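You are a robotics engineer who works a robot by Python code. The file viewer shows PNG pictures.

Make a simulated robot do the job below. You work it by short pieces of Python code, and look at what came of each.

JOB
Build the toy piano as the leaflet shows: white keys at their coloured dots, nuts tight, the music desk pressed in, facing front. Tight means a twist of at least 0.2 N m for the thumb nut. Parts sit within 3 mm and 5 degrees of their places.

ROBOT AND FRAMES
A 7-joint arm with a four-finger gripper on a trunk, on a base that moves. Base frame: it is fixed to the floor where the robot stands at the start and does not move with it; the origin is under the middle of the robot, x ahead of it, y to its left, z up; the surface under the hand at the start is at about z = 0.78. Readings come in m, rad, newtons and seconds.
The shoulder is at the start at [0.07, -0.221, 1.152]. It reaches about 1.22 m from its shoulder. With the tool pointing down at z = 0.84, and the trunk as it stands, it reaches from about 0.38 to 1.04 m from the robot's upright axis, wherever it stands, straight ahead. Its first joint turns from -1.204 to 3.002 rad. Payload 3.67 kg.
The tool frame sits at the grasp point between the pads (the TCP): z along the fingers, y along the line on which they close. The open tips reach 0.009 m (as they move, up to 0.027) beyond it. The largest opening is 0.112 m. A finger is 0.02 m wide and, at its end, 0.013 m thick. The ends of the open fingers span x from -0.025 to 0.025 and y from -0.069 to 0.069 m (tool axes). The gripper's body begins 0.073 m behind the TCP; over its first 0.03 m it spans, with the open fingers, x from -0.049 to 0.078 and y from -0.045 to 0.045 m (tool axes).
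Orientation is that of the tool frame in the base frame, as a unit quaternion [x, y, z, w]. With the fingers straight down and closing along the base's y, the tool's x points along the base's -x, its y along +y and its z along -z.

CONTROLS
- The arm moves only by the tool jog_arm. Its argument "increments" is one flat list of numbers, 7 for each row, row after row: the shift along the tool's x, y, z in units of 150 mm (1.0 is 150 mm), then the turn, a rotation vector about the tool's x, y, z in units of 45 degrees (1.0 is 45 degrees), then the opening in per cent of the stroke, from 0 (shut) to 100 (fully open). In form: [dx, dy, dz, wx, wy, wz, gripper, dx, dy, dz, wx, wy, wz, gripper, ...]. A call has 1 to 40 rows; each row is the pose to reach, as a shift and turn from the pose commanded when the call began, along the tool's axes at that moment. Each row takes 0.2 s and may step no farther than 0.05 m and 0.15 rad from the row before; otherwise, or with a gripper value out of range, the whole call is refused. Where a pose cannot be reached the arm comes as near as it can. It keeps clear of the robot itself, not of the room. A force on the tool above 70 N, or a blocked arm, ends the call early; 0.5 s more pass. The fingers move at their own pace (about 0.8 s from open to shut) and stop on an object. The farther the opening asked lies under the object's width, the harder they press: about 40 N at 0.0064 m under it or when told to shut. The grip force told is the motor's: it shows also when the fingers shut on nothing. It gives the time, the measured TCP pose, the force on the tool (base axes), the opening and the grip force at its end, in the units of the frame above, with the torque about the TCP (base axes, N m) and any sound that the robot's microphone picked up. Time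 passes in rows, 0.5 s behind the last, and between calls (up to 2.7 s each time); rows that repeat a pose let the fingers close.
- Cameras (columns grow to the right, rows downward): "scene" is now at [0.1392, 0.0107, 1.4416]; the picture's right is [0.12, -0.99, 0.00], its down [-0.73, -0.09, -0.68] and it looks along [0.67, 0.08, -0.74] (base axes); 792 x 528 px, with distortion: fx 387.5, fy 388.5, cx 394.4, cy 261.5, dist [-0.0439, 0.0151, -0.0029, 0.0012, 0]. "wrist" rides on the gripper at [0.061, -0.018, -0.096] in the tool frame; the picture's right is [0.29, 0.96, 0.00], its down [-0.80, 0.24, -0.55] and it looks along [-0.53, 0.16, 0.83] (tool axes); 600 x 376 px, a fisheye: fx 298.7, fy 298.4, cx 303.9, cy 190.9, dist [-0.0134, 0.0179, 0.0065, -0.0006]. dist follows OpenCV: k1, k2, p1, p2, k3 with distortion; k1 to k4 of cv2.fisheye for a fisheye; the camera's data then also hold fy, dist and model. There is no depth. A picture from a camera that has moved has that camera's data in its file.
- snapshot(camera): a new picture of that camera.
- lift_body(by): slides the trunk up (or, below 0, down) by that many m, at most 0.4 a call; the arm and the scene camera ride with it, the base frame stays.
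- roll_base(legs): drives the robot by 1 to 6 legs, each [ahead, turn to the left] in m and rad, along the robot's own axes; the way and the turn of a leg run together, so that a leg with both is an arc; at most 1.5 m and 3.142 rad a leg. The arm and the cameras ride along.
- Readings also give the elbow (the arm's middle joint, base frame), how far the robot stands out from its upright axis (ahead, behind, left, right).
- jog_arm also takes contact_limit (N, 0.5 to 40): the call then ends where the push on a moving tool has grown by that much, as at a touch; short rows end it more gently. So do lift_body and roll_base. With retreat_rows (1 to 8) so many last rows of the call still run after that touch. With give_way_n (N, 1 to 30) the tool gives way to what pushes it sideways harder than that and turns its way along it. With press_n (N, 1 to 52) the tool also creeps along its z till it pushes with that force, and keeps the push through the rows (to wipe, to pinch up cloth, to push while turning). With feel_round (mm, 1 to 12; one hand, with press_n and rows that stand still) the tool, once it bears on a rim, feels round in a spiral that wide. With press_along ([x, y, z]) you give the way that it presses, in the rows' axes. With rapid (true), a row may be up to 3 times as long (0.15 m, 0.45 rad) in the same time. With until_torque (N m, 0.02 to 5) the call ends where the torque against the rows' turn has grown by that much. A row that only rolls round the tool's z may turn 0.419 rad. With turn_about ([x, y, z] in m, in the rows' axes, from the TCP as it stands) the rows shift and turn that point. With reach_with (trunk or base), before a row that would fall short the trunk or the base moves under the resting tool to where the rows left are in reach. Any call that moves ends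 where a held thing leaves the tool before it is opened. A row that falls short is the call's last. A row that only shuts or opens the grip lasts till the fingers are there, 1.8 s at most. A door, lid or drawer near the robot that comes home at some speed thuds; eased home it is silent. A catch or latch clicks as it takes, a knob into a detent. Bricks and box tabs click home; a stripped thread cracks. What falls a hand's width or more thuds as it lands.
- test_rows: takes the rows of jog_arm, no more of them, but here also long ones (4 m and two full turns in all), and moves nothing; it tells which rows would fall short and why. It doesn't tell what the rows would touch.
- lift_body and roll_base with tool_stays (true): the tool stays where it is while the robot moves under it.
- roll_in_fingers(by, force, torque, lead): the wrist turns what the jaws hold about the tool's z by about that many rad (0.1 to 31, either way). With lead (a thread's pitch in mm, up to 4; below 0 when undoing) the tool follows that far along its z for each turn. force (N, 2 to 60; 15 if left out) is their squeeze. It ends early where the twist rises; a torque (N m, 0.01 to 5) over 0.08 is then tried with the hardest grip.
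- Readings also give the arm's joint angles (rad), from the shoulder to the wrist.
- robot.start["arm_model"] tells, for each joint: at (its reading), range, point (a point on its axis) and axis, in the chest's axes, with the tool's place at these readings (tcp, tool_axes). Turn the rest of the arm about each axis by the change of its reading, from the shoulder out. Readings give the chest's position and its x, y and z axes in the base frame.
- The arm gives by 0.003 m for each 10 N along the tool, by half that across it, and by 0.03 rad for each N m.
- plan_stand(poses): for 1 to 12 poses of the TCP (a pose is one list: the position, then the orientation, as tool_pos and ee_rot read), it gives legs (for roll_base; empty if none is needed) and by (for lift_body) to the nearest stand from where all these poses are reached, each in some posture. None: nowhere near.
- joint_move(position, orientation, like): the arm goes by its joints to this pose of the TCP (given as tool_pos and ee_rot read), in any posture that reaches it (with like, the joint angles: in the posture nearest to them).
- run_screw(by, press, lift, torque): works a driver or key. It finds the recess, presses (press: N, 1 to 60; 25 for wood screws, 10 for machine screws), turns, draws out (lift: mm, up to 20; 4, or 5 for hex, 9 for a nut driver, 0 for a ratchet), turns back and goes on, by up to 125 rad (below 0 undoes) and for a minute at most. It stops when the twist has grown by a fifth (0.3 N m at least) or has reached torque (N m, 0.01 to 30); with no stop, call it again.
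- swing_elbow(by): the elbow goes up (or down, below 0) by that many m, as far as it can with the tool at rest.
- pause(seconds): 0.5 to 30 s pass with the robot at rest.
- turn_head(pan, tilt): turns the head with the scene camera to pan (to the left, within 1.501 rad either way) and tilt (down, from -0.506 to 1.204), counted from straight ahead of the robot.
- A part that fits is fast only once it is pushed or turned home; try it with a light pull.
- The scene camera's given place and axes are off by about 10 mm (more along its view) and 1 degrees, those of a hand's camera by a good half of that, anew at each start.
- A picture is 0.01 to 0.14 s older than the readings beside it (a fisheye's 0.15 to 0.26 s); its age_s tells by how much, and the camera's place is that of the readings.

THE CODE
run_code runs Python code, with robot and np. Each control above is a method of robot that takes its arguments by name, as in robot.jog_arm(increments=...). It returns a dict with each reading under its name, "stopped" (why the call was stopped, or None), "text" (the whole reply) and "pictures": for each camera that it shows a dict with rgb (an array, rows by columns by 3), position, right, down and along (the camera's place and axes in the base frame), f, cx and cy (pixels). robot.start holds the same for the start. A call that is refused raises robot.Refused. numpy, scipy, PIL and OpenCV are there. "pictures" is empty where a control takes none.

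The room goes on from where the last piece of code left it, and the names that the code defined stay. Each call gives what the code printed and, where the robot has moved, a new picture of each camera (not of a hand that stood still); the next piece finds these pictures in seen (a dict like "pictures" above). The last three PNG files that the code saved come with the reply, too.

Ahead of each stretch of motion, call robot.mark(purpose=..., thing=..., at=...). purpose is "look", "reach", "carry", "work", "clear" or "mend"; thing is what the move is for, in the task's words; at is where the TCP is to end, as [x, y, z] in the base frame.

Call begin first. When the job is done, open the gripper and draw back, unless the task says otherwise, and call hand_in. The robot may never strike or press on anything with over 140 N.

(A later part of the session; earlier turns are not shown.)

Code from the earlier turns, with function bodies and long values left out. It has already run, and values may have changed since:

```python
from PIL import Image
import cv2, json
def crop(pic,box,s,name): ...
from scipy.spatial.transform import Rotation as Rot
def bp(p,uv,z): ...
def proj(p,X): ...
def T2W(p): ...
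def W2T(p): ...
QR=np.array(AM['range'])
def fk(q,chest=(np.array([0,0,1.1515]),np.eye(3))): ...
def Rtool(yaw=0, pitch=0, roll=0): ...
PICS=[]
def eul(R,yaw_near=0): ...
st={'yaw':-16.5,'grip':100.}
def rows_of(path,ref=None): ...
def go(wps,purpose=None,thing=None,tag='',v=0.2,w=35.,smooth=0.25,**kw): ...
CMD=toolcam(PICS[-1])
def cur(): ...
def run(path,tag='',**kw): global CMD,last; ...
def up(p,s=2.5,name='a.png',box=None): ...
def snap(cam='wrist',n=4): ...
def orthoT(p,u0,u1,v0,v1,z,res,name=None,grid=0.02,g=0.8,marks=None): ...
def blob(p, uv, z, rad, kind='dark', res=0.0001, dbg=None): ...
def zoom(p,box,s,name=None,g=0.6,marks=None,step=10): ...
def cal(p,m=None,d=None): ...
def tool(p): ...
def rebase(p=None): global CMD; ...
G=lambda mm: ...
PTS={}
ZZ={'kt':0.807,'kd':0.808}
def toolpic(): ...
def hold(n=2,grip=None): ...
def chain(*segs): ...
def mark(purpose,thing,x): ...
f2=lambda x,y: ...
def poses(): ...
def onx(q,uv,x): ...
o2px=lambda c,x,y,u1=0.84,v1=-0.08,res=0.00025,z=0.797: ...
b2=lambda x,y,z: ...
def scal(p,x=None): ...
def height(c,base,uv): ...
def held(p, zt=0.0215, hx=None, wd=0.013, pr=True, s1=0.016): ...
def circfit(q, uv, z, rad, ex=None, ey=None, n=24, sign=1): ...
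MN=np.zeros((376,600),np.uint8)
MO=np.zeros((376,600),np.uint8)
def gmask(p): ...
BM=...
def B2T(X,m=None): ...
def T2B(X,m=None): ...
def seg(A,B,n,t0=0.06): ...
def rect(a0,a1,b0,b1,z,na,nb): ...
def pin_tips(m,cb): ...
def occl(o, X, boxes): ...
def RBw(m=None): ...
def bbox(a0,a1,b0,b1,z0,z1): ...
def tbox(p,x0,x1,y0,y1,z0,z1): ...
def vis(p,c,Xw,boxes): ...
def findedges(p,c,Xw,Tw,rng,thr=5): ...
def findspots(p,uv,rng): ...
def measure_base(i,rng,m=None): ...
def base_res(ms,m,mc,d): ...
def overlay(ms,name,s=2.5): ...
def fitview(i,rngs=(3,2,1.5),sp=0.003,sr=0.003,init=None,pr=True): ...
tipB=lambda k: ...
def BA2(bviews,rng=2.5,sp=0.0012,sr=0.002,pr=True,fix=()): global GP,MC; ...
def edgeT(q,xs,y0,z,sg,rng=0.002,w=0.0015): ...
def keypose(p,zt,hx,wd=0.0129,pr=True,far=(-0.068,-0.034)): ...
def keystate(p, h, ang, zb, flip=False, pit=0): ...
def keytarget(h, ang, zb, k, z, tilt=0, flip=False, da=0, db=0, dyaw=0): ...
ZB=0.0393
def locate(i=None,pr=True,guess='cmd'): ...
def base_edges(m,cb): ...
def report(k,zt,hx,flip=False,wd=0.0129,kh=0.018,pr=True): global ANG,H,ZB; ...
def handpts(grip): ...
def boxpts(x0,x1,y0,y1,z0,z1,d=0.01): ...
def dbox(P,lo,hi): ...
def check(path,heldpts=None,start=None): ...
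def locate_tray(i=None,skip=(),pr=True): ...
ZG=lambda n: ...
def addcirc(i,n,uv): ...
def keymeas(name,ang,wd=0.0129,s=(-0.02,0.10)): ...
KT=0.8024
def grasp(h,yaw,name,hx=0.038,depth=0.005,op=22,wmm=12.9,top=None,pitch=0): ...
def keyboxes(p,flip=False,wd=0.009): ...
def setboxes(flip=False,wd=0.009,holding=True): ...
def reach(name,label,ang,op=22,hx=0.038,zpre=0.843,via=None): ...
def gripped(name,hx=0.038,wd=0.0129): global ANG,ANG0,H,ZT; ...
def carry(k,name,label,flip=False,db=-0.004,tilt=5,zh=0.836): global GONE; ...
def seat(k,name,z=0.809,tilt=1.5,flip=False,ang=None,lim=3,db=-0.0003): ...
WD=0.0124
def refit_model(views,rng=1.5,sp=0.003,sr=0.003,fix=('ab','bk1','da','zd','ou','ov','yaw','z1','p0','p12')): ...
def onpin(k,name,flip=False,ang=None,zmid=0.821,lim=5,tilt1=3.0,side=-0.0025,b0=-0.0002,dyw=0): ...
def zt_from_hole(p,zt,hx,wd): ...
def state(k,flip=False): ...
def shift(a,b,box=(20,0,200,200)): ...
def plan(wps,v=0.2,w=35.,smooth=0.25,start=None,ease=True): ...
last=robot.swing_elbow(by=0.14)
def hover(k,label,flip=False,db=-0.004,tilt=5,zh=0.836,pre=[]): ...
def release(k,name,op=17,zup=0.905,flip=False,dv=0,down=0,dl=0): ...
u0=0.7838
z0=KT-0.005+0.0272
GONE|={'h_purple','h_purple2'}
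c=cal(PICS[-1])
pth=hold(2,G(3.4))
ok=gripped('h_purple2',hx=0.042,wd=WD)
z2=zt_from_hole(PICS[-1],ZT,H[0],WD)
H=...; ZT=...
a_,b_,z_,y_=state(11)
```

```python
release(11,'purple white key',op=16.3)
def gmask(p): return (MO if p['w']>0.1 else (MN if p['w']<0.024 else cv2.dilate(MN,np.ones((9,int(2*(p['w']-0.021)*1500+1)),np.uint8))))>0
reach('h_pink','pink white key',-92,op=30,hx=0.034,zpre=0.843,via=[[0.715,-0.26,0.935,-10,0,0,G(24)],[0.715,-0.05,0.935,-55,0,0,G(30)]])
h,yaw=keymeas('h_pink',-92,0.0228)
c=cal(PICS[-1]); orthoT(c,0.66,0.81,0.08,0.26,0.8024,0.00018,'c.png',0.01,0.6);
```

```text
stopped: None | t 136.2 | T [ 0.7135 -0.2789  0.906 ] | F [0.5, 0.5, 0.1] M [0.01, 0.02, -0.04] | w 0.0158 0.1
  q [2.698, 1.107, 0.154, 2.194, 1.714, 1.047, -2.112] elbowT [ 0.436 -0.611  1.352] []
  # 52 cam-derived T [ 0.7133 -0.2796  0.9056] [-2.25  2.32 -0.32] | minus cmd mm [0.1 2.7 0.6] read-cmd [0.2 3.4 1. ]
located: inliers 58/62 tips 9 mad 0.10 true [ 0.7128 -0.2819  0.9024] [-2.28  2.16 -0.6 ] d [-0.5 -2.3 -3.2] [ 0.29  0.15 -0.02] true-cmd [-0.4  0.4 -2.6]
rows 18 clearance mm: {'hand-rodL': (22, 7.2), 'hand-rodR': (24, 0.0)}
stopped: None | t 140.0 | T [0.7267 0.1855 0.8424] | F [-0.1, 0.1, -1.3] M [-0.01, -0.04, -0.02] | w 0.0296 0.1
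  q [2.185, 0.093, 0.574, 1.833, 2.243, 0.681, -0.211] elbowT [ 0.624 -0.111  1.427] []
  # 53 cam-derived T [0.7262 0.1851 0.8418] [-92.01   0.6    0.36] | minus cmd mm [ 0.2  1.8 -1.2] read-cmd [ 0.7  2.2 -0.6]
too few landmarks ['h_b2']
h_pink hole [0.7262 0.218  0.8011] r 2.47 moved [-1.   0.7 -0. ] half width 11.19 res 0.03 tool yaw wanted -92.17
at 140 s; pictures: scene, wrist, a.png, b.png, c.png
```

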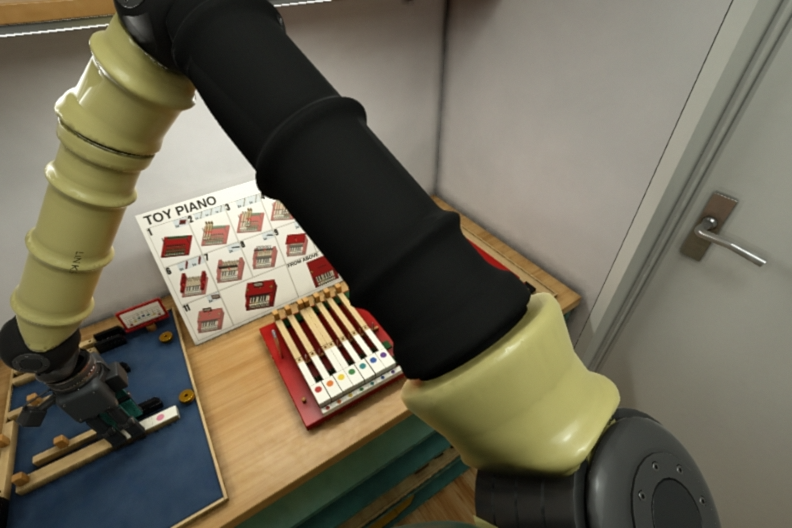

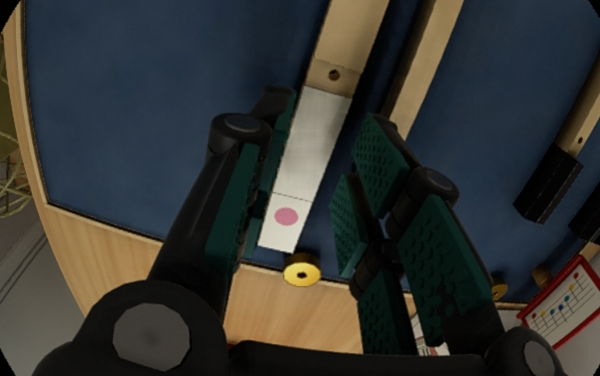

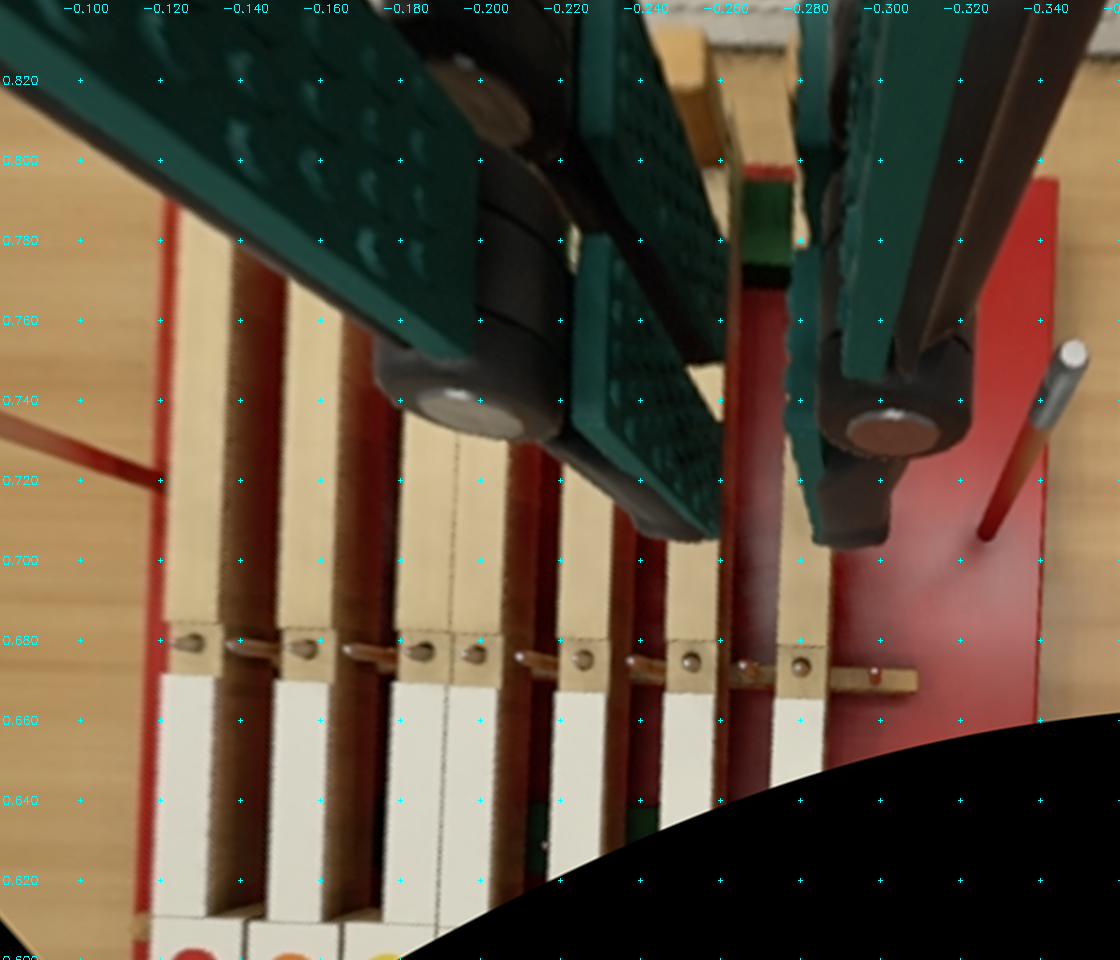

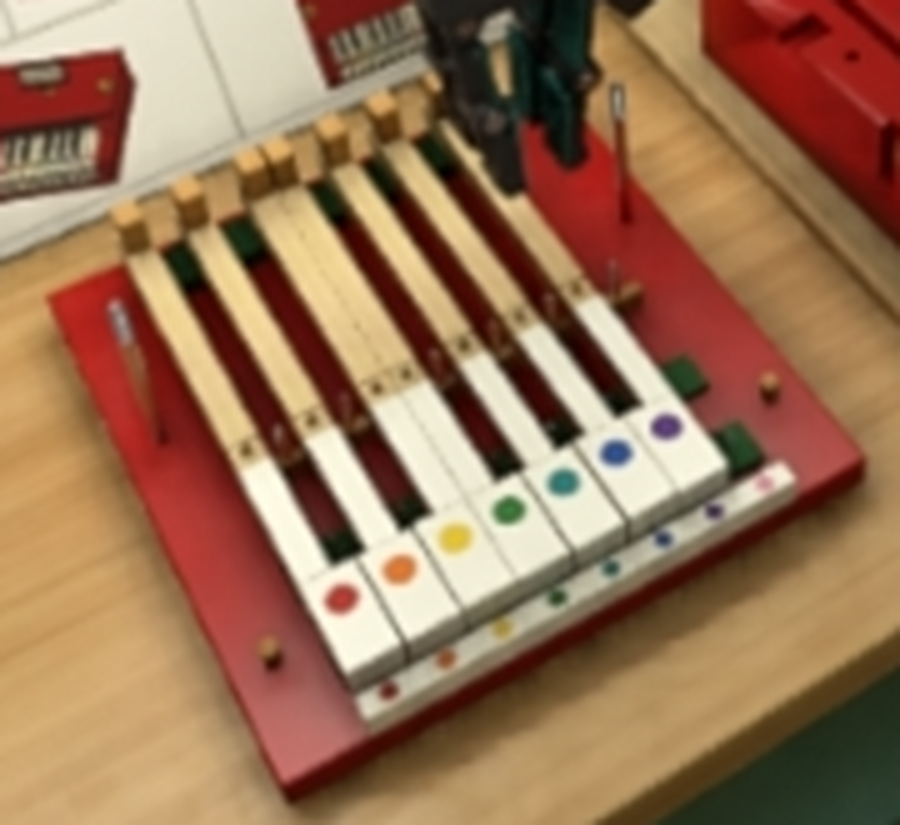

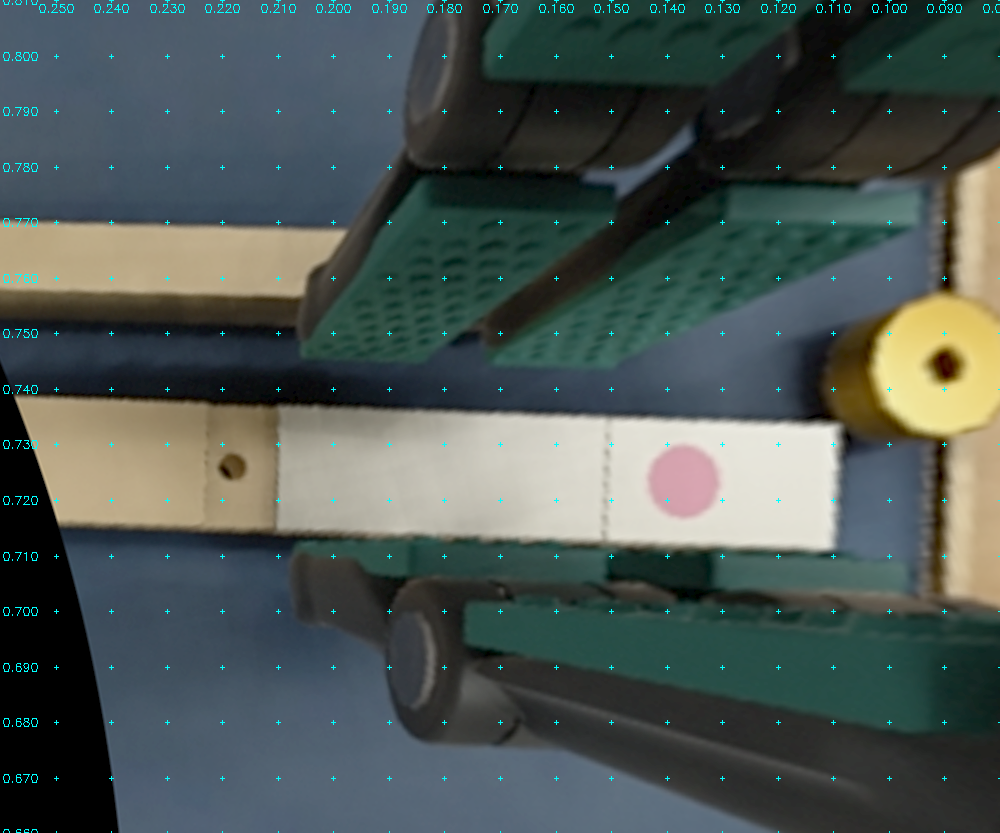

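```python
PIT=0.
def keypose(p,zt,hx,wd=0.0129,pr=True,far=(-0.068,-0.034),rim=0.001,nearx=(0.028,0.058)):
    q=held(p); s_=np.sin(np.radians(PIT)); zf=lambda x:zt-x*s_
    zh=zf(hx)+rim; h,r,e=circfit(q,proj(q,[hx,0,zh])[0],zh,0.0024)
    near=np.linspace(*nearx,11); near=near[np.abs(near-h[0])>0.008]
    ed=lambda xs,sg:np.array([edgeT(q,[x_],sg*wd/2,zf(x_),sg,0.0012)[0] for x_ in xs])
    A=ed(near,1); B=ed(np.linspace(*far,9),1); C=ed(near,-1)
    ya,yb,yc=[np.median(k[:,1]) for k in(A,B,C)]; ang=np.degrees((ya-yb)/(A[:,0].mean()-B[:,0].mean()))
    if pr: print('hole',(h*1e3).round(2),'r %.2f'%(r*1e3),'edges +%.2f %.2f far %.2f (sd %.2f)'%(ya*1e3,yc*1e3,yb*1e3,B[:,1].std()*1e3),'yaw in hand %.2f'%ang)
    return h,ang
def hbot(h,zb):
    s_=np.sin(np.radians(PIT)); return np.array([h[0]+0.017*s_,h[1],zb-h[0]*s_])
def keystate(p,h,ang,zb,flip=False):
    t,R=tool(p); Hb=T2B(W2T(t+R@hbot(h,zb))); ax=RBw().T@R@np.array([np.cos(np.radians(ang)),np.sin(np.radians(ang)),-np.sin(np.radians(PIT))])*(1 if flip else -1)
    return Hb,np.degrees(np.arctan2(ax[1],ax[0])),np.degrees(np.arcsin(ax[2]))
def keytarget(h,ang,zb,k,z,tilt=0,flip=False,da=0,db=0,dyaw=0):
    yaw=np.degrees(BM['yaw'])+ang+dyaw+(-180 if flip else 0); pit=(-tilt if flip else tilt)+PIT
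    R=Rtool(yaw,pit,0); t=T2W(B2T([da,BM['p%d'%k]+db,z]))-R@hbot(h,zb)
    return list(W2T(t))+[yaw,pit,0]
WD=0.0227
grasp(h,yaw,'pink white key',hx=0.035,depth=0.0043,wmm=22.7,op=29,pitch=1.5)
p=PICS[-1]; p['d']=np.zeros(6); c=cal(p); PIT=eul(tool(p)[1],st['yaw'])[1]
def selfheight(p,n1,uv1,n2,uv2):
    c=cal(p); z=ZZ[ZG(n1)]; a=circfit(c,uv1,z,0.0024)[0]; b=bp(c,[blob(c,uv2,ZZ['kd'],0.0064)[0]],ZZ['kd'])[0]
    k=np.linalg.norm((PTS[n1]-PTS[n2])[:2])/np.linalg.norm((a-b)[:2]); dz=(k-1)*(c['position'][2]-z); print('scale',k,'dz mm',dz*1e3); return dz
dz=selfheight(p,'h_pink',proj(c,T2W(h))[0],'d_pink',proj(c,T2W(h+PTS['d_pink']-PTS['h_pink']))[0])
p['d'][2]=dz; ZT=tool(p)[0][2]-KT; print('pitch',PIT,'zt',ZT,'depth',0.0272-ZT); H,ANG=keypose(p,ZT,0.035,WD); ANG0=ANG
```

```text
stopped: None | t 142.1 | T [0.7259 0.1822 0.825 ] | F [-0.6, -0.5, 0.2] M [0.06, 0.01, 0.05] | w 0.0228 39.3
  q [2.168, 0.072, 0.555, 1.827, 2.227, 0.665, -0.185] elbowT [ 0.628 -0.104  1.42 ] ['mean force: [-0.34, -0.2, 0.36]']
  # 54 cam-derived T [0.7254 0.1823 0.8256] [-92.45   1.44   0.07] | minus cmd mm [ 0.5 -0.7  0.3] read-cmd [ 1.1 -0.8 -0.3]
scale 0.9970106684508367 dz mm -0.33745898804136465
pitch 1.439921562218514 zt 0.022910212427708743 depth 0.004289787572291256
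hole [35.77  0.02 23.03] r 2.50 edges +11.35 -11.10 far 11.35 (sd 0.05) yaw in hand 0.00
at 142 s; pictures: scene, wrist
```

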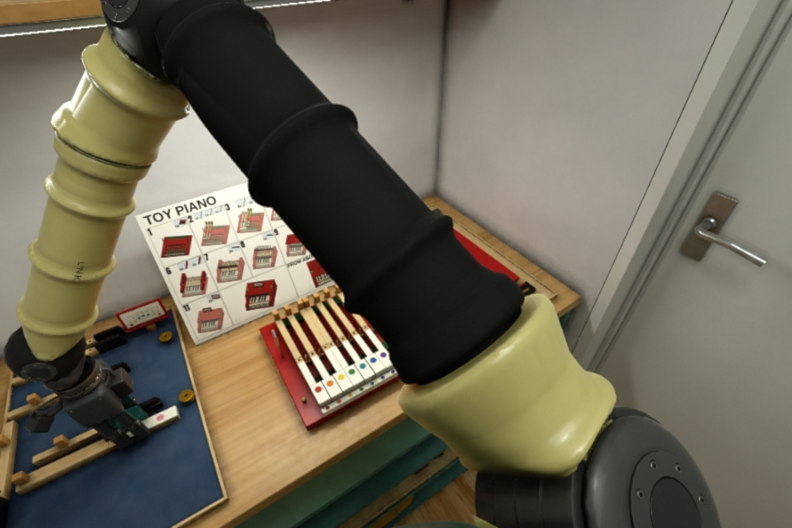

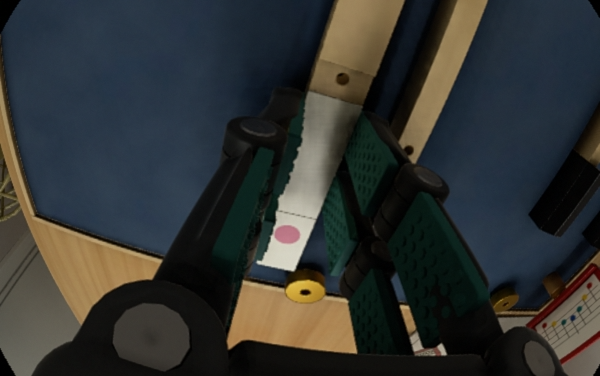

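```python
def predict(path,q=None,pr=True):
    q=np.array(last['joint angles'] if q is None else q,float); ch=(np.array(last['chest position']),np.array(last['chest axes']).T); p0,R0,_,_=fk(q,ch); c0=cur(); off=p0-T2W(c0[:3]); El=[];Q=[]
    for x in path:
        for it in range(6):
            p,R,pts,ax=fk(q,ch); J=np.vstack([np.cross(ax,p-pts).T,ax.T]); e=np.r_[T2W(x[:3])+off-p,Rot.from_matrix(Rtool(*x[3:6])@R.T).as_rotvec()]
            q=q+0.6*J.T@np.linalg.solve(J@J.T+1e-5*np.eye(6),e)
        El.append(W2T(fk(q,ch)[2][3])); Q.append(q.copy())
    El=np.array(El); Q=np.array(Q)
    if pr: print('elbow end',El[-1].round(3),'min v %.3f'%El[:,1].min(),'max u %.3f'%El[:,0].max(),'q end',Q[-1].round(2),'limit margin',np.minimum(Q-QR[:,0],QR[:,1]-Q).min(0).round(2))
    return El,Q
rebase(); x=cur(); GONE|={'h_pink','d_pink'}; KP=boxpts(-0.076,0.178,-0.012,0.012,0.021,0.041)
tg=keytarget(H,ANG,ZT+0.018,12,0.837,tilt=5,flip=True,db=-0.005); print(np.array(tg))
pth=plan([[x[0],x[1],0.875,x[3],x[4],0,None,0.12],[0.69,0.08,0.945,-115,0,0,None],[0.65,-0.15,0.955,-165,0,0,None],[tg[0],tg[1]+0.002,0.94,tg[3],0,0,None],tg+[None,0.08]],v=0.2,w=38)
check(pth,KP); predict(pth); print(robot.test_rows(increments=rows_of(pth,CMD))['text'])
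```

```text
[   0.6334   -0.302     0.8747 -182.3026   -3.5601    0.    ]
rows 23 clearance mm: {'held-rodL': (27, 12.1), 'held-rodR': (9, 23.0)}
elbow end [ 0.488 -0.329  1.559] min v -0.372 max u 0.625 q end [ 2.65  0.37 -0.37  2.36  2.37  0.17  0.55] limit margin [0.15 0.48 1.98 0.15 0.41 1.28 2.46]
every row is in reach
at 142 s; pictures: scene, wrist
```

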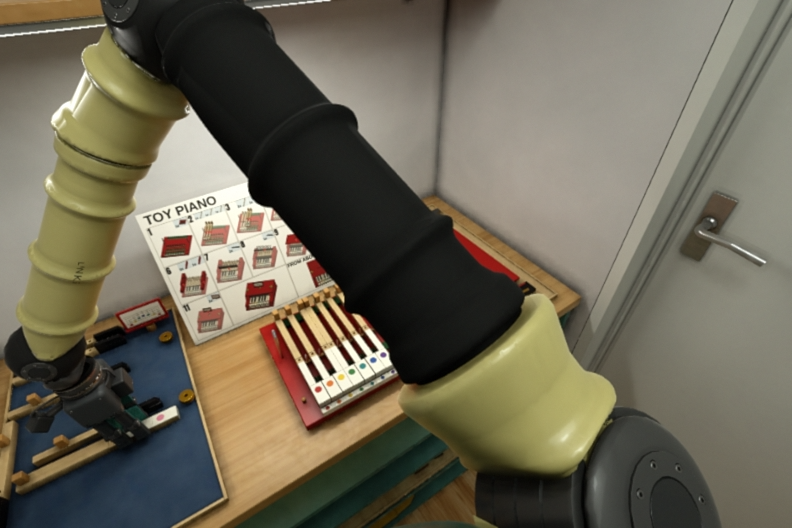

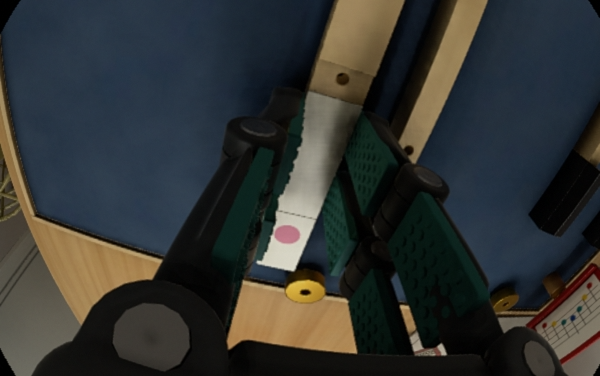

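```python
def keyboxes(p,flip=False,wd=0.009):
    bs=[tbox(p,-0.08 if flip else -0.11,0.18 if flip else 0.16,-wd,wd,0.02,0.042)] if p['w']<0.024 and p.get('holding',True) else []
    for k in p['placed']:
        b=BM['p%d'%k]; w_=0.008 if k<12 else 0.013; blk=k in(1,3,6,8,10)
        bs+=[bbox(-0.066 if blk else -0.11,0.146,b-w_,b+w_,0.805,0.8255),bbox(0.075 if blk else 0.118,0.102 if blk else 0.138,b-0.008,b+0.008,0.82,0.846)]
        if blk: bs.append(bbox(-0.066,-0.008,b-0.008,b+0.008,0.82,0.837))
        else:
            bh=0.084-0.024*[0,2,4,5,7,9,11,12].index(k); bs.append(bbox(-0.111,-0.065,bh-0.013,bh+0.013,0.805,0.8255))
    return bs
mark('carry','pink white key',pth[-1]); run(pth,'pink hover'); setboxes(True,0.014); print(last['stands out'])
ms=report(12,ZT,H[0],True,WD); overlay(ms,'a.png',2.5)
```

```text
stopped: None | t 146.9 | T [ 0.6355 -0.3021  0.8754] | F [-0.3, 0.0, -1.0] M [0.0, 0.05, -0.02] | w 0.0228 39.2
  q [2.649, 0.374, -0.374, 2.365, 2.36, 0.164, 0.553] elbowT [ 0.488 -0.33   1.559] []
  # 55 cam-derived T [ 0.6341 -0.301   0.875 ] [-182.21   -3.6    -0.03] | minus cmd mm [0.6 1.  0.3] read-cmd [ 2.1 -0.2  0.7]
[0.557, 0.28, 0.3, 0.51]
located: inliers 31/32 tips 8 mad 0.08 true [ 0.6363 -0.304   0.8745] [-182.19   -3.42    0.1 ] d [ 2.3 -3.1 -0.5] [0.14 0.17 0.03] true-cmd [ 2.9 -2.1 -0.2]
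hole [35.86  0.02 23.01] r 2.43 edges +11.35 -12.40 far 11.15 (sd 0.15) yaw in hand 0.11
>> hole off pin mm [ 3.02 -6.81] z 0.8367 yaw -0.00 pitch 4.87  front pin off -6.80
at 147 s; pictures: scene, wrist, a.png
```

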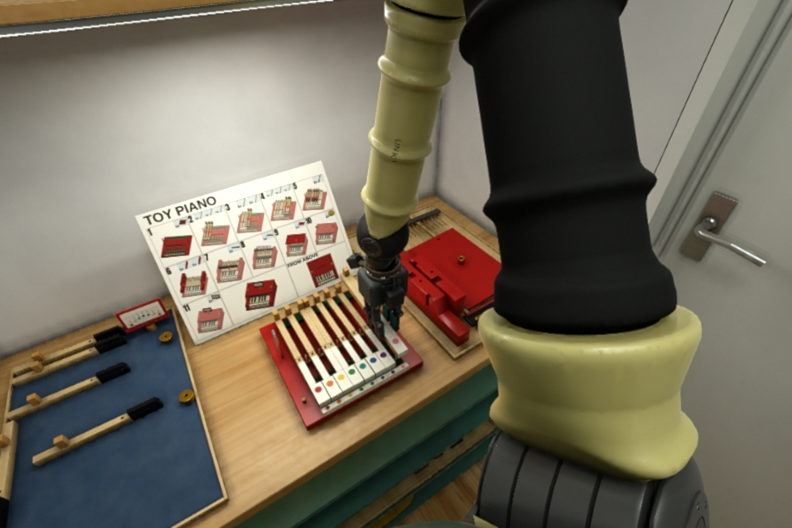

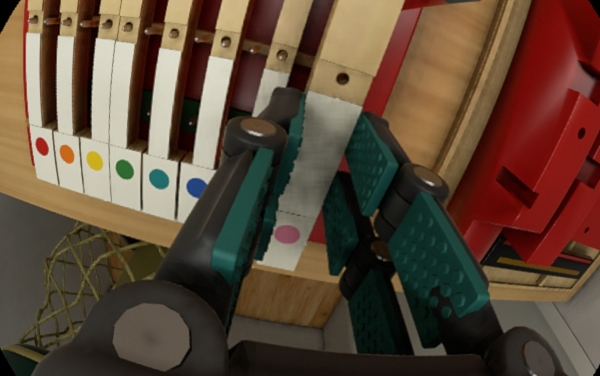

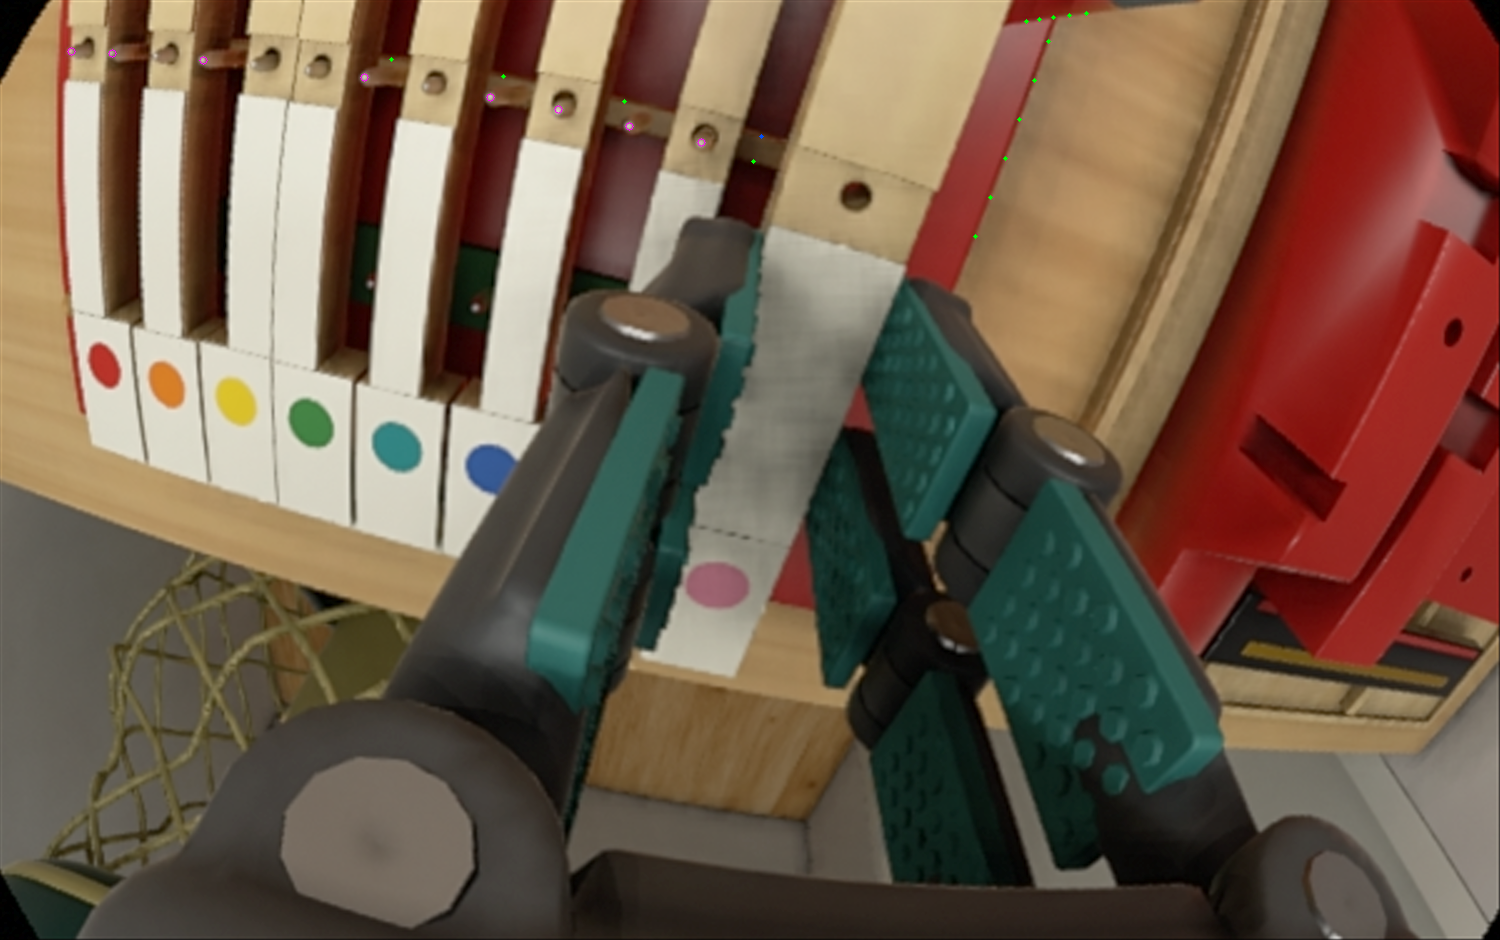

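```python
def onpin(k,name,flip=False,ang=None,zmid=0.821,lim=5,tilt1=3.0,side=-0.0025,b0=-0.0002,dyw=0,z1=0.8312,z2=0.8303):
    rebase(); x=cur(); a_=(ANG+ANG0+0.15)/3 if ang is None else ang
    Hb,ya,pi_=keystate(PICS[-1],H,a_,ZB,flip); ea,eb=Hb[0],Hb[1]-BM['p%d'%k]
    da,db=np.clip(0.1*ea,-3e-4,3e-4),b0+np.clip(0.1*eb,-3e-4,3e-4); dy=0.4*ya+dyw; tl=pi_
    w1=keytarget(H,a_,ZB,k,z1,tl,flip,da,db if side is None else side,dy); w2=keytarget(H,a_,ZB,k,z2,tl,flip,da,db,dy); w3=keytarget(H,a_,ZB,k,zmid,tilt1,flip,da,db,dy)
    for w_ in(w1,w2,w3): w_[5]=x[5]*0.5
    go([w1+[None],w2+[None,0.01],w3+[None]],'carry',name+' onto its pin',tag=name+' on pin',v=0.02,smooth=0.08,contact_limit=lim)
    setboxes(flip,WD/2+0.0025); return report(k,ZT,H[0],flip,WD)
ms=onpin(12,'pink white key',flip=True,b0=0.0001,side=-0.0025)
crop(snap('scene'),(280,270,430,430),5,'b.png')
```

```text
stopped: None | t 148.8 | T [ 0.6335 -0.2961  0.8612] | F [-0.2, 0.1, 0.0] M [-0.04, 0.03, -0.02] | w 0.0228 39.3
  q [2.609, 0.382, -0.349, 2.353, 2.363, 0.173, 0.565] elbowT [ 0.504 -0.326  1.544] []
  # 56 cam-derived T [ 0.6305 -0.2951  0.8595] [-182.27   -1.78    0.15] | minus cmd mm [-4.6  2.2 -0.5] read-cmd [-1.7  1.2  1.2]
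located: inliers 40/42 tips 10 mad 0.13 true [ 0.6341 -0.296   0.8597] [-182.32   -1.79    0.13] d [ 3.6 -1.   0.2] [-0.01 -0.01 -0.05] true-cmd [-1.   1.3 -0.3]
hole [35.86  0.04 23.01] r 2.43 edges +11.35 -11.10 far 11.15 (sd 0.10) yaw in hand 0.11
>> hole off pin mm [-0.6   1.02] z 0.8209 yaw -0.13 pitch 3.23  front pin off 1.24
at 149 s; pictures: scene, wrist, b.png
```

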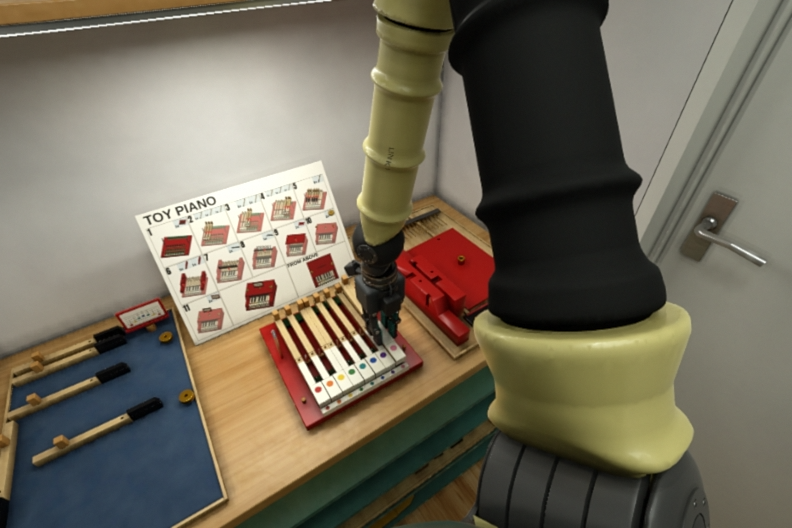

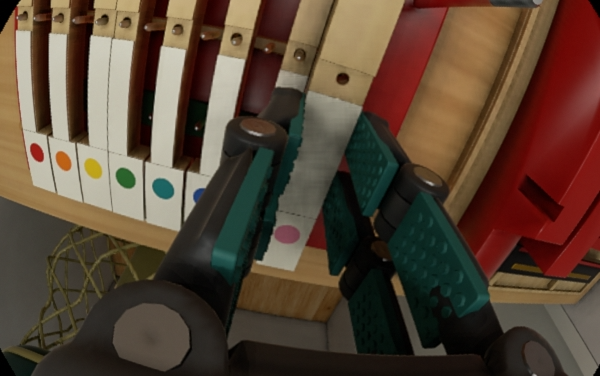

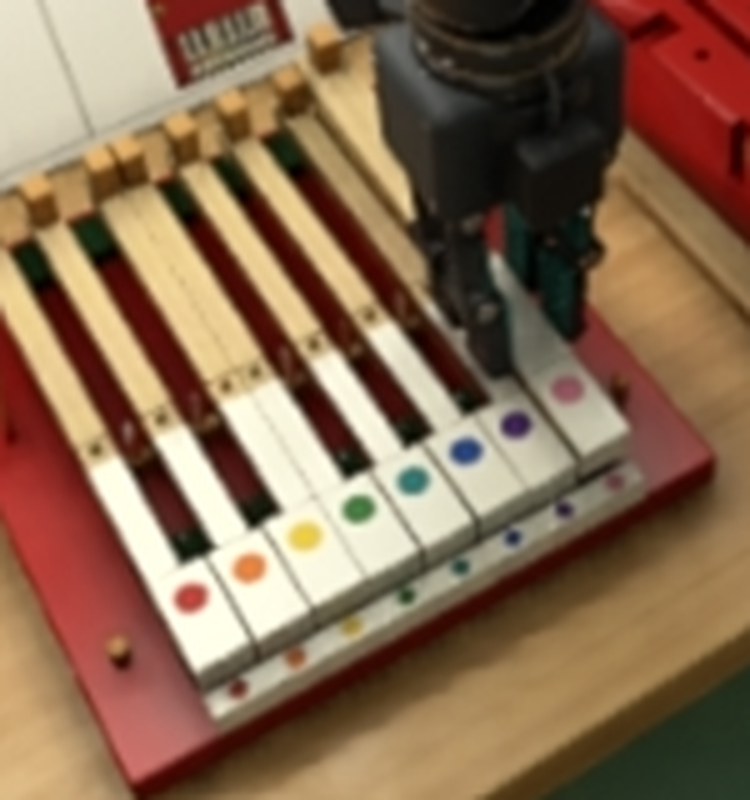

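```python
ms=seat(12,'pink white key',z=0.8128,tilt=2.8,flip=True,lim=6,db=0.0005)
crop(snap('scene'),(280,270,430,430),5,'b.png'); zoom(PICS[-1],(200,0,440,200),4,'a.png',0.7);
```

```text
stopped: None | t 149.8 | T [ 0.6356 -0.2966  0.8534] | F [-2.0, 1.3, 1.7] M [0.05, 0.03, 0.0] | w 0.0228 39.4
  q [2.588, 0.38, -0.347, 2.347, 2.36, 0.155, 0.571] elbowT [ 0.512 -0.324  1.541] []
  # 57 cam-derived T [ 0.6331 -0.2946  0.853 ] [-182.24   -1.85    0.13] | minus cmd mm [-1.8  1.8  1.1] read-cmd [ 0.7 -0.2  1.5]
located: inliers 39/41 tips 10 mad 0.11 true [ 0.6354 -0.2964  0.852 ] [-182.24   -1.8     0.16] d [ 2.3 -1.8 -1.1] [ 0.03  0.05 -0.  ] true-cmd [0.5 0.  0. ]
hole [35.89  0.07 23.01] r 2.44 edges +11.35 -11.10 far 11.20 (sd 0.08) yaw in hand 0.08
>> hole off pin mm [0.7  0.72] z 0.8131 yaw -0.03 pitch 3.24  front pin off 0.77
at 150 s; pictures: scene, wrist, b.png, a.png
```

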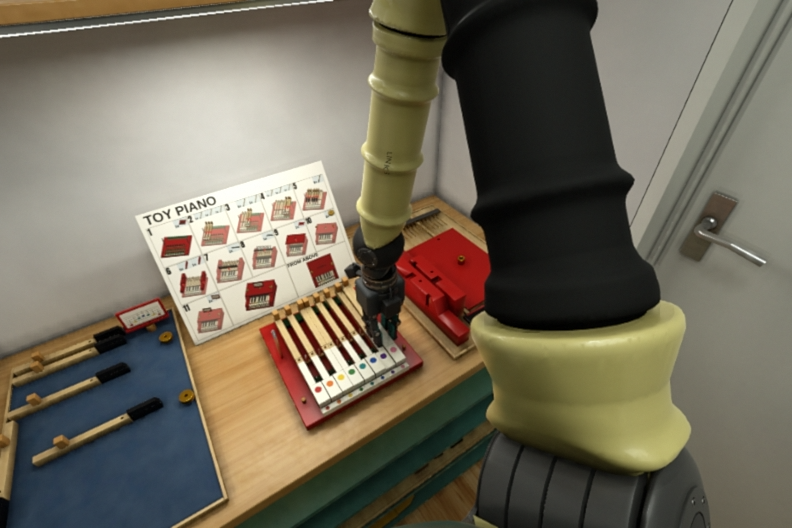

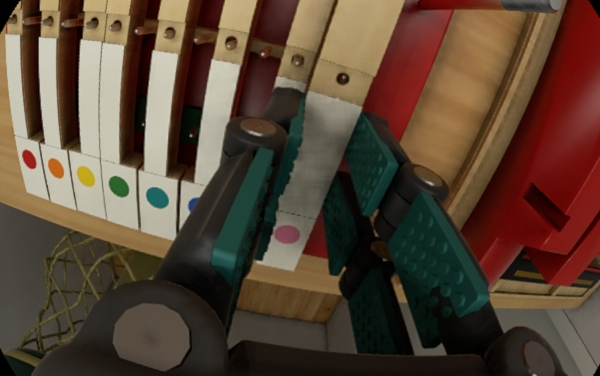

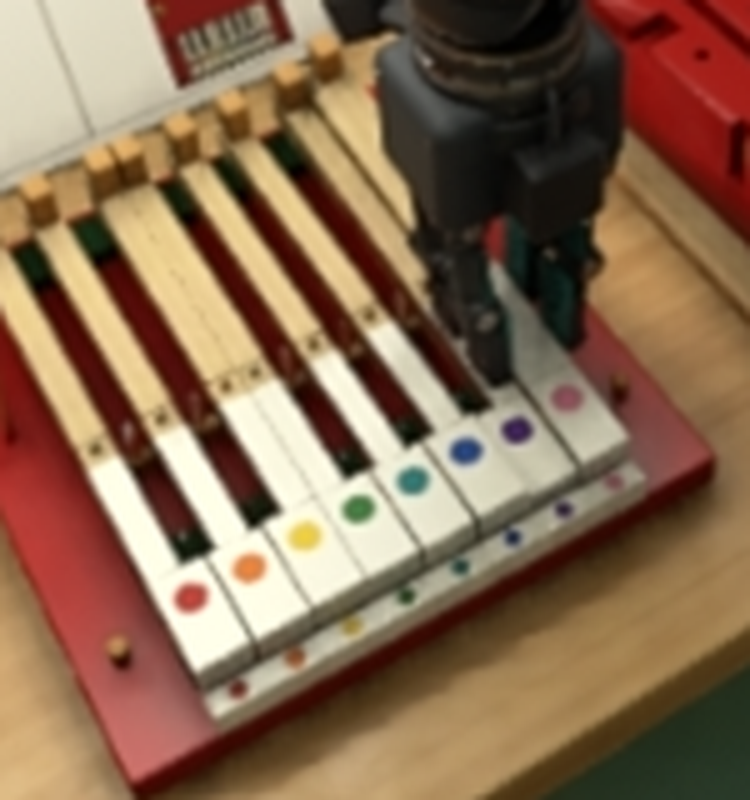

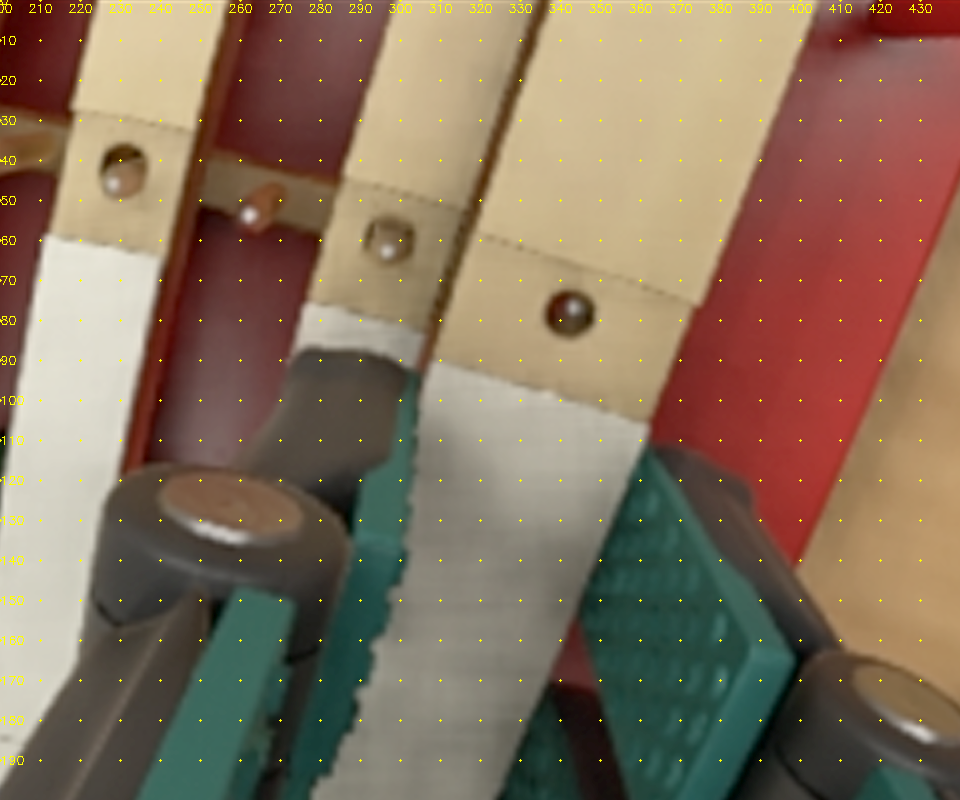

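```python
release(12,'pink white key',op=27,flip=True,zup=0.915); up(PICS[-1],2,'c.png')
```

```text
stopped: None | t 151.4 | T [ 0.6354 -0.2957  0.9162] | F [0.3, 0.1, 0.8] M [-0.02, 0.01, 0.0] | w 0.0268 0.0
  q [2.761, 0.403, -0.344, 2.36, 2.403, 0.328, 0.52] elbowT [ 0.445 -0.355  1.581] []
  # 58 cam-derived T [ 0.6334 -0.2949  0.9162] [-182.28   -1.53   -0.23] | minus cmd mm [-2.   1.6  1.2] read-cmd [-0.   0.7  1.2]
located: inliers 52/58 tips 8 mad 0.10 true [ 0.6356 -0.296   0.9143] [-182.23   -1.57   -0.24] d [ 2.2 -1.1 -1.8] [-0.02 -0.04  0.04] true-cmd [ 0.2  0.5 -0.7]
at 151 s; pictures: scene, wrist, a.png, b.png, c.png
```

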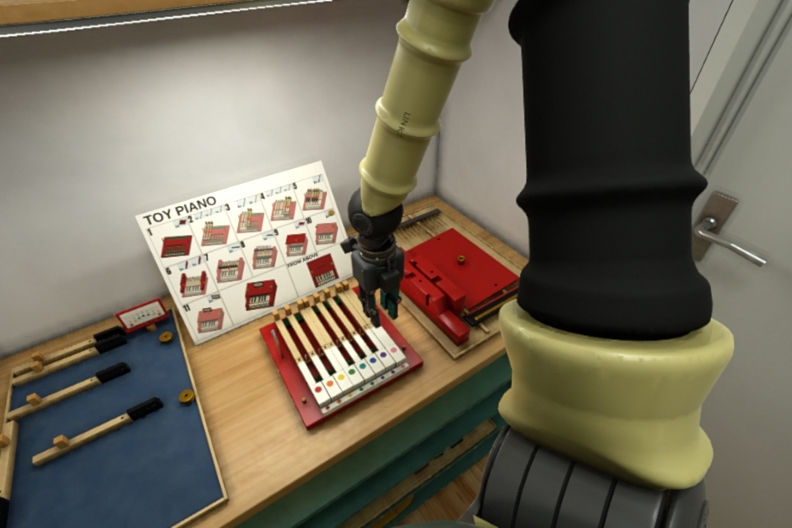

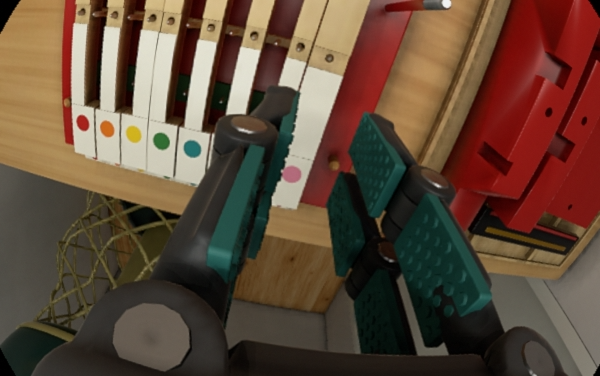

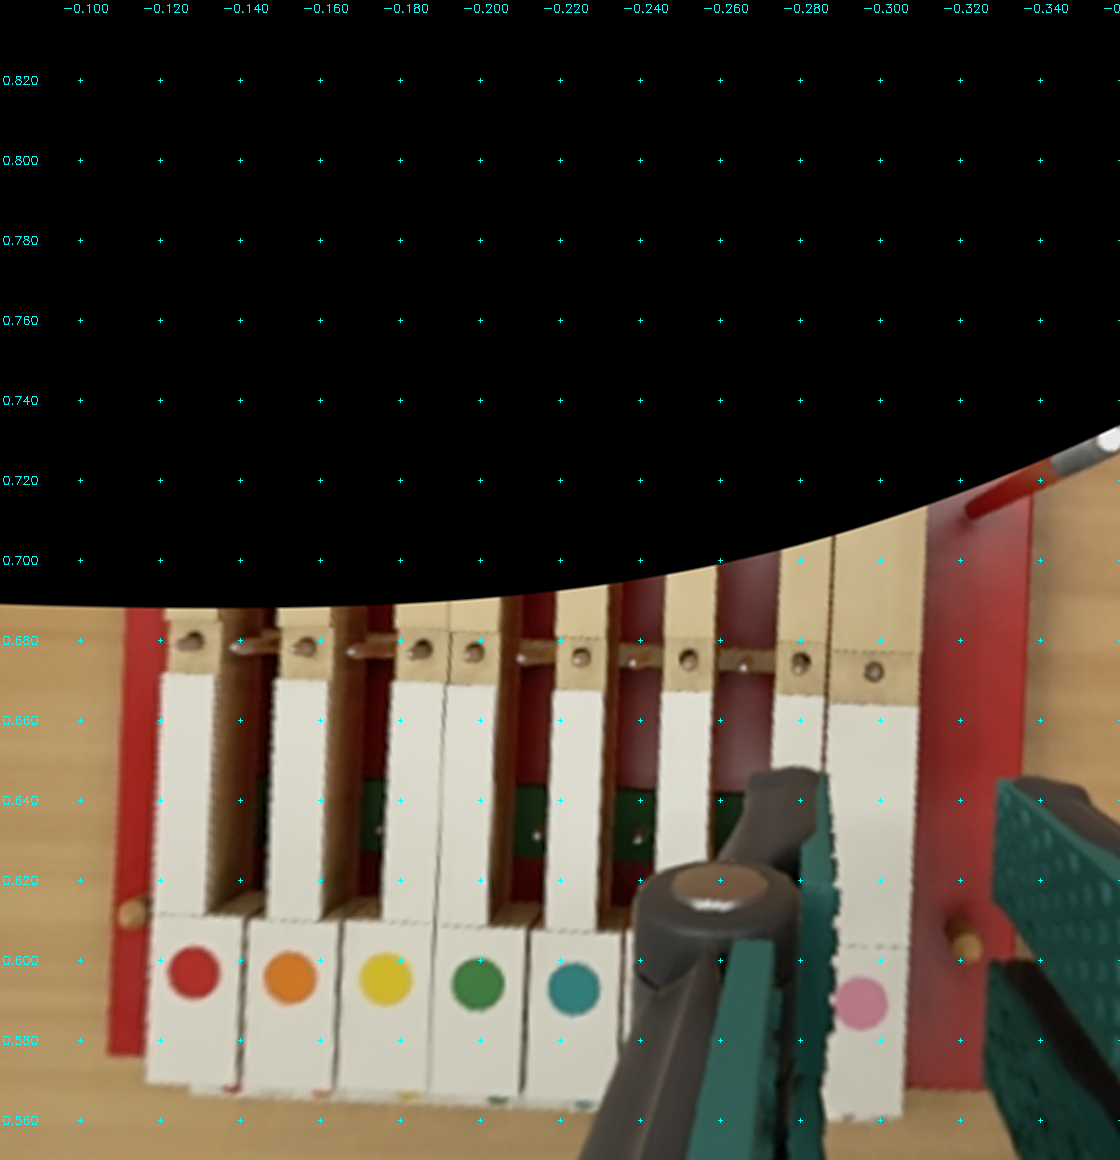

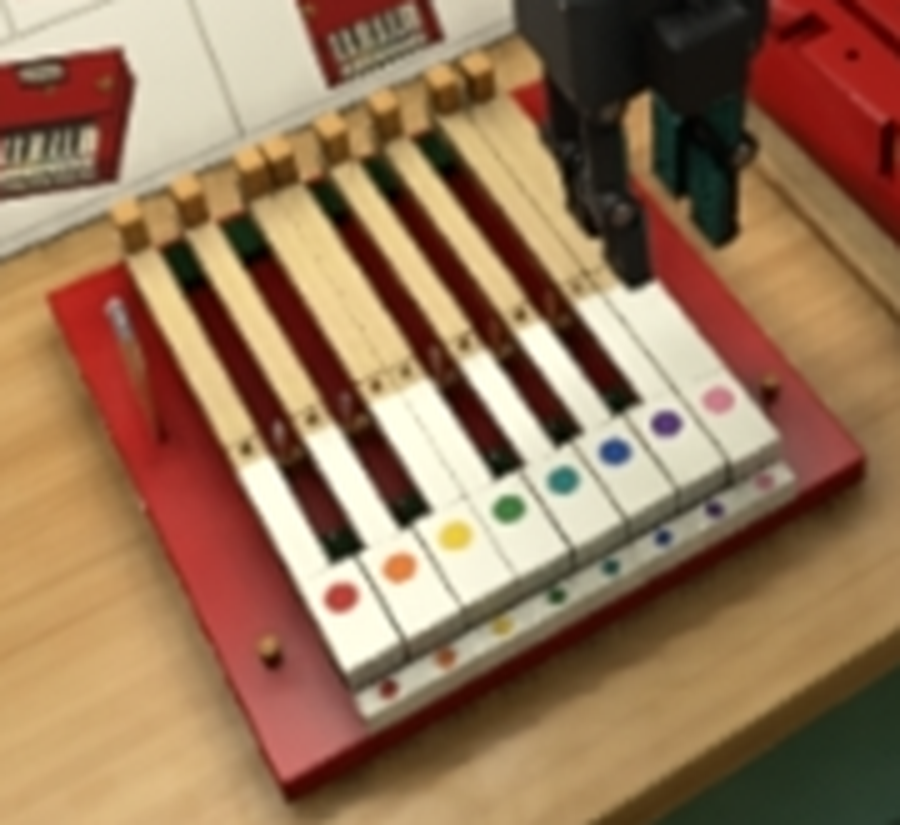

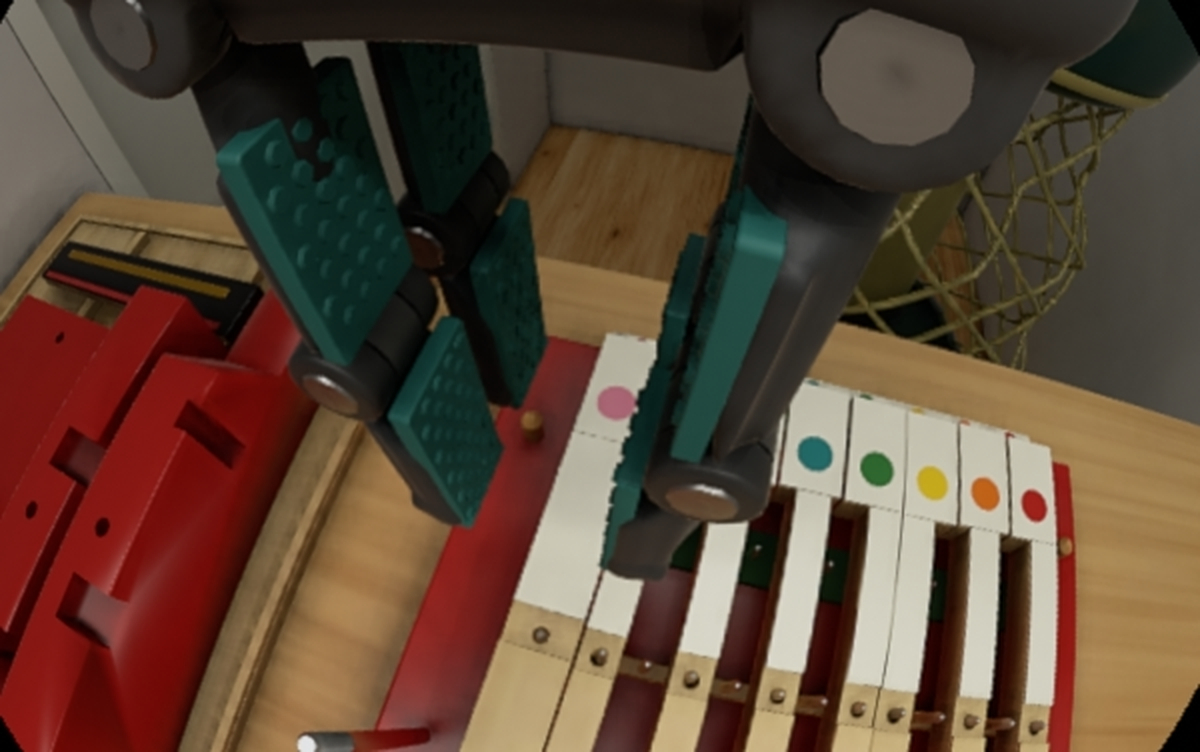

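```python
a=zoom(PICS[47],(440,70,580,220),6,None,0.4); b=zoom(PICS[27],(110,80,200,230),6,None,0.4); Image.fromarray(np.hstack([a,b])).save('a.png')
zoom(PICS[46],(255,0,345,100),8,'b.png',0.45); zoom(PICS[34],(20,200,160,310),7,'c.png',0.45);
```

```text
at 151 s; pictures: a.png, b.png, c.png
```

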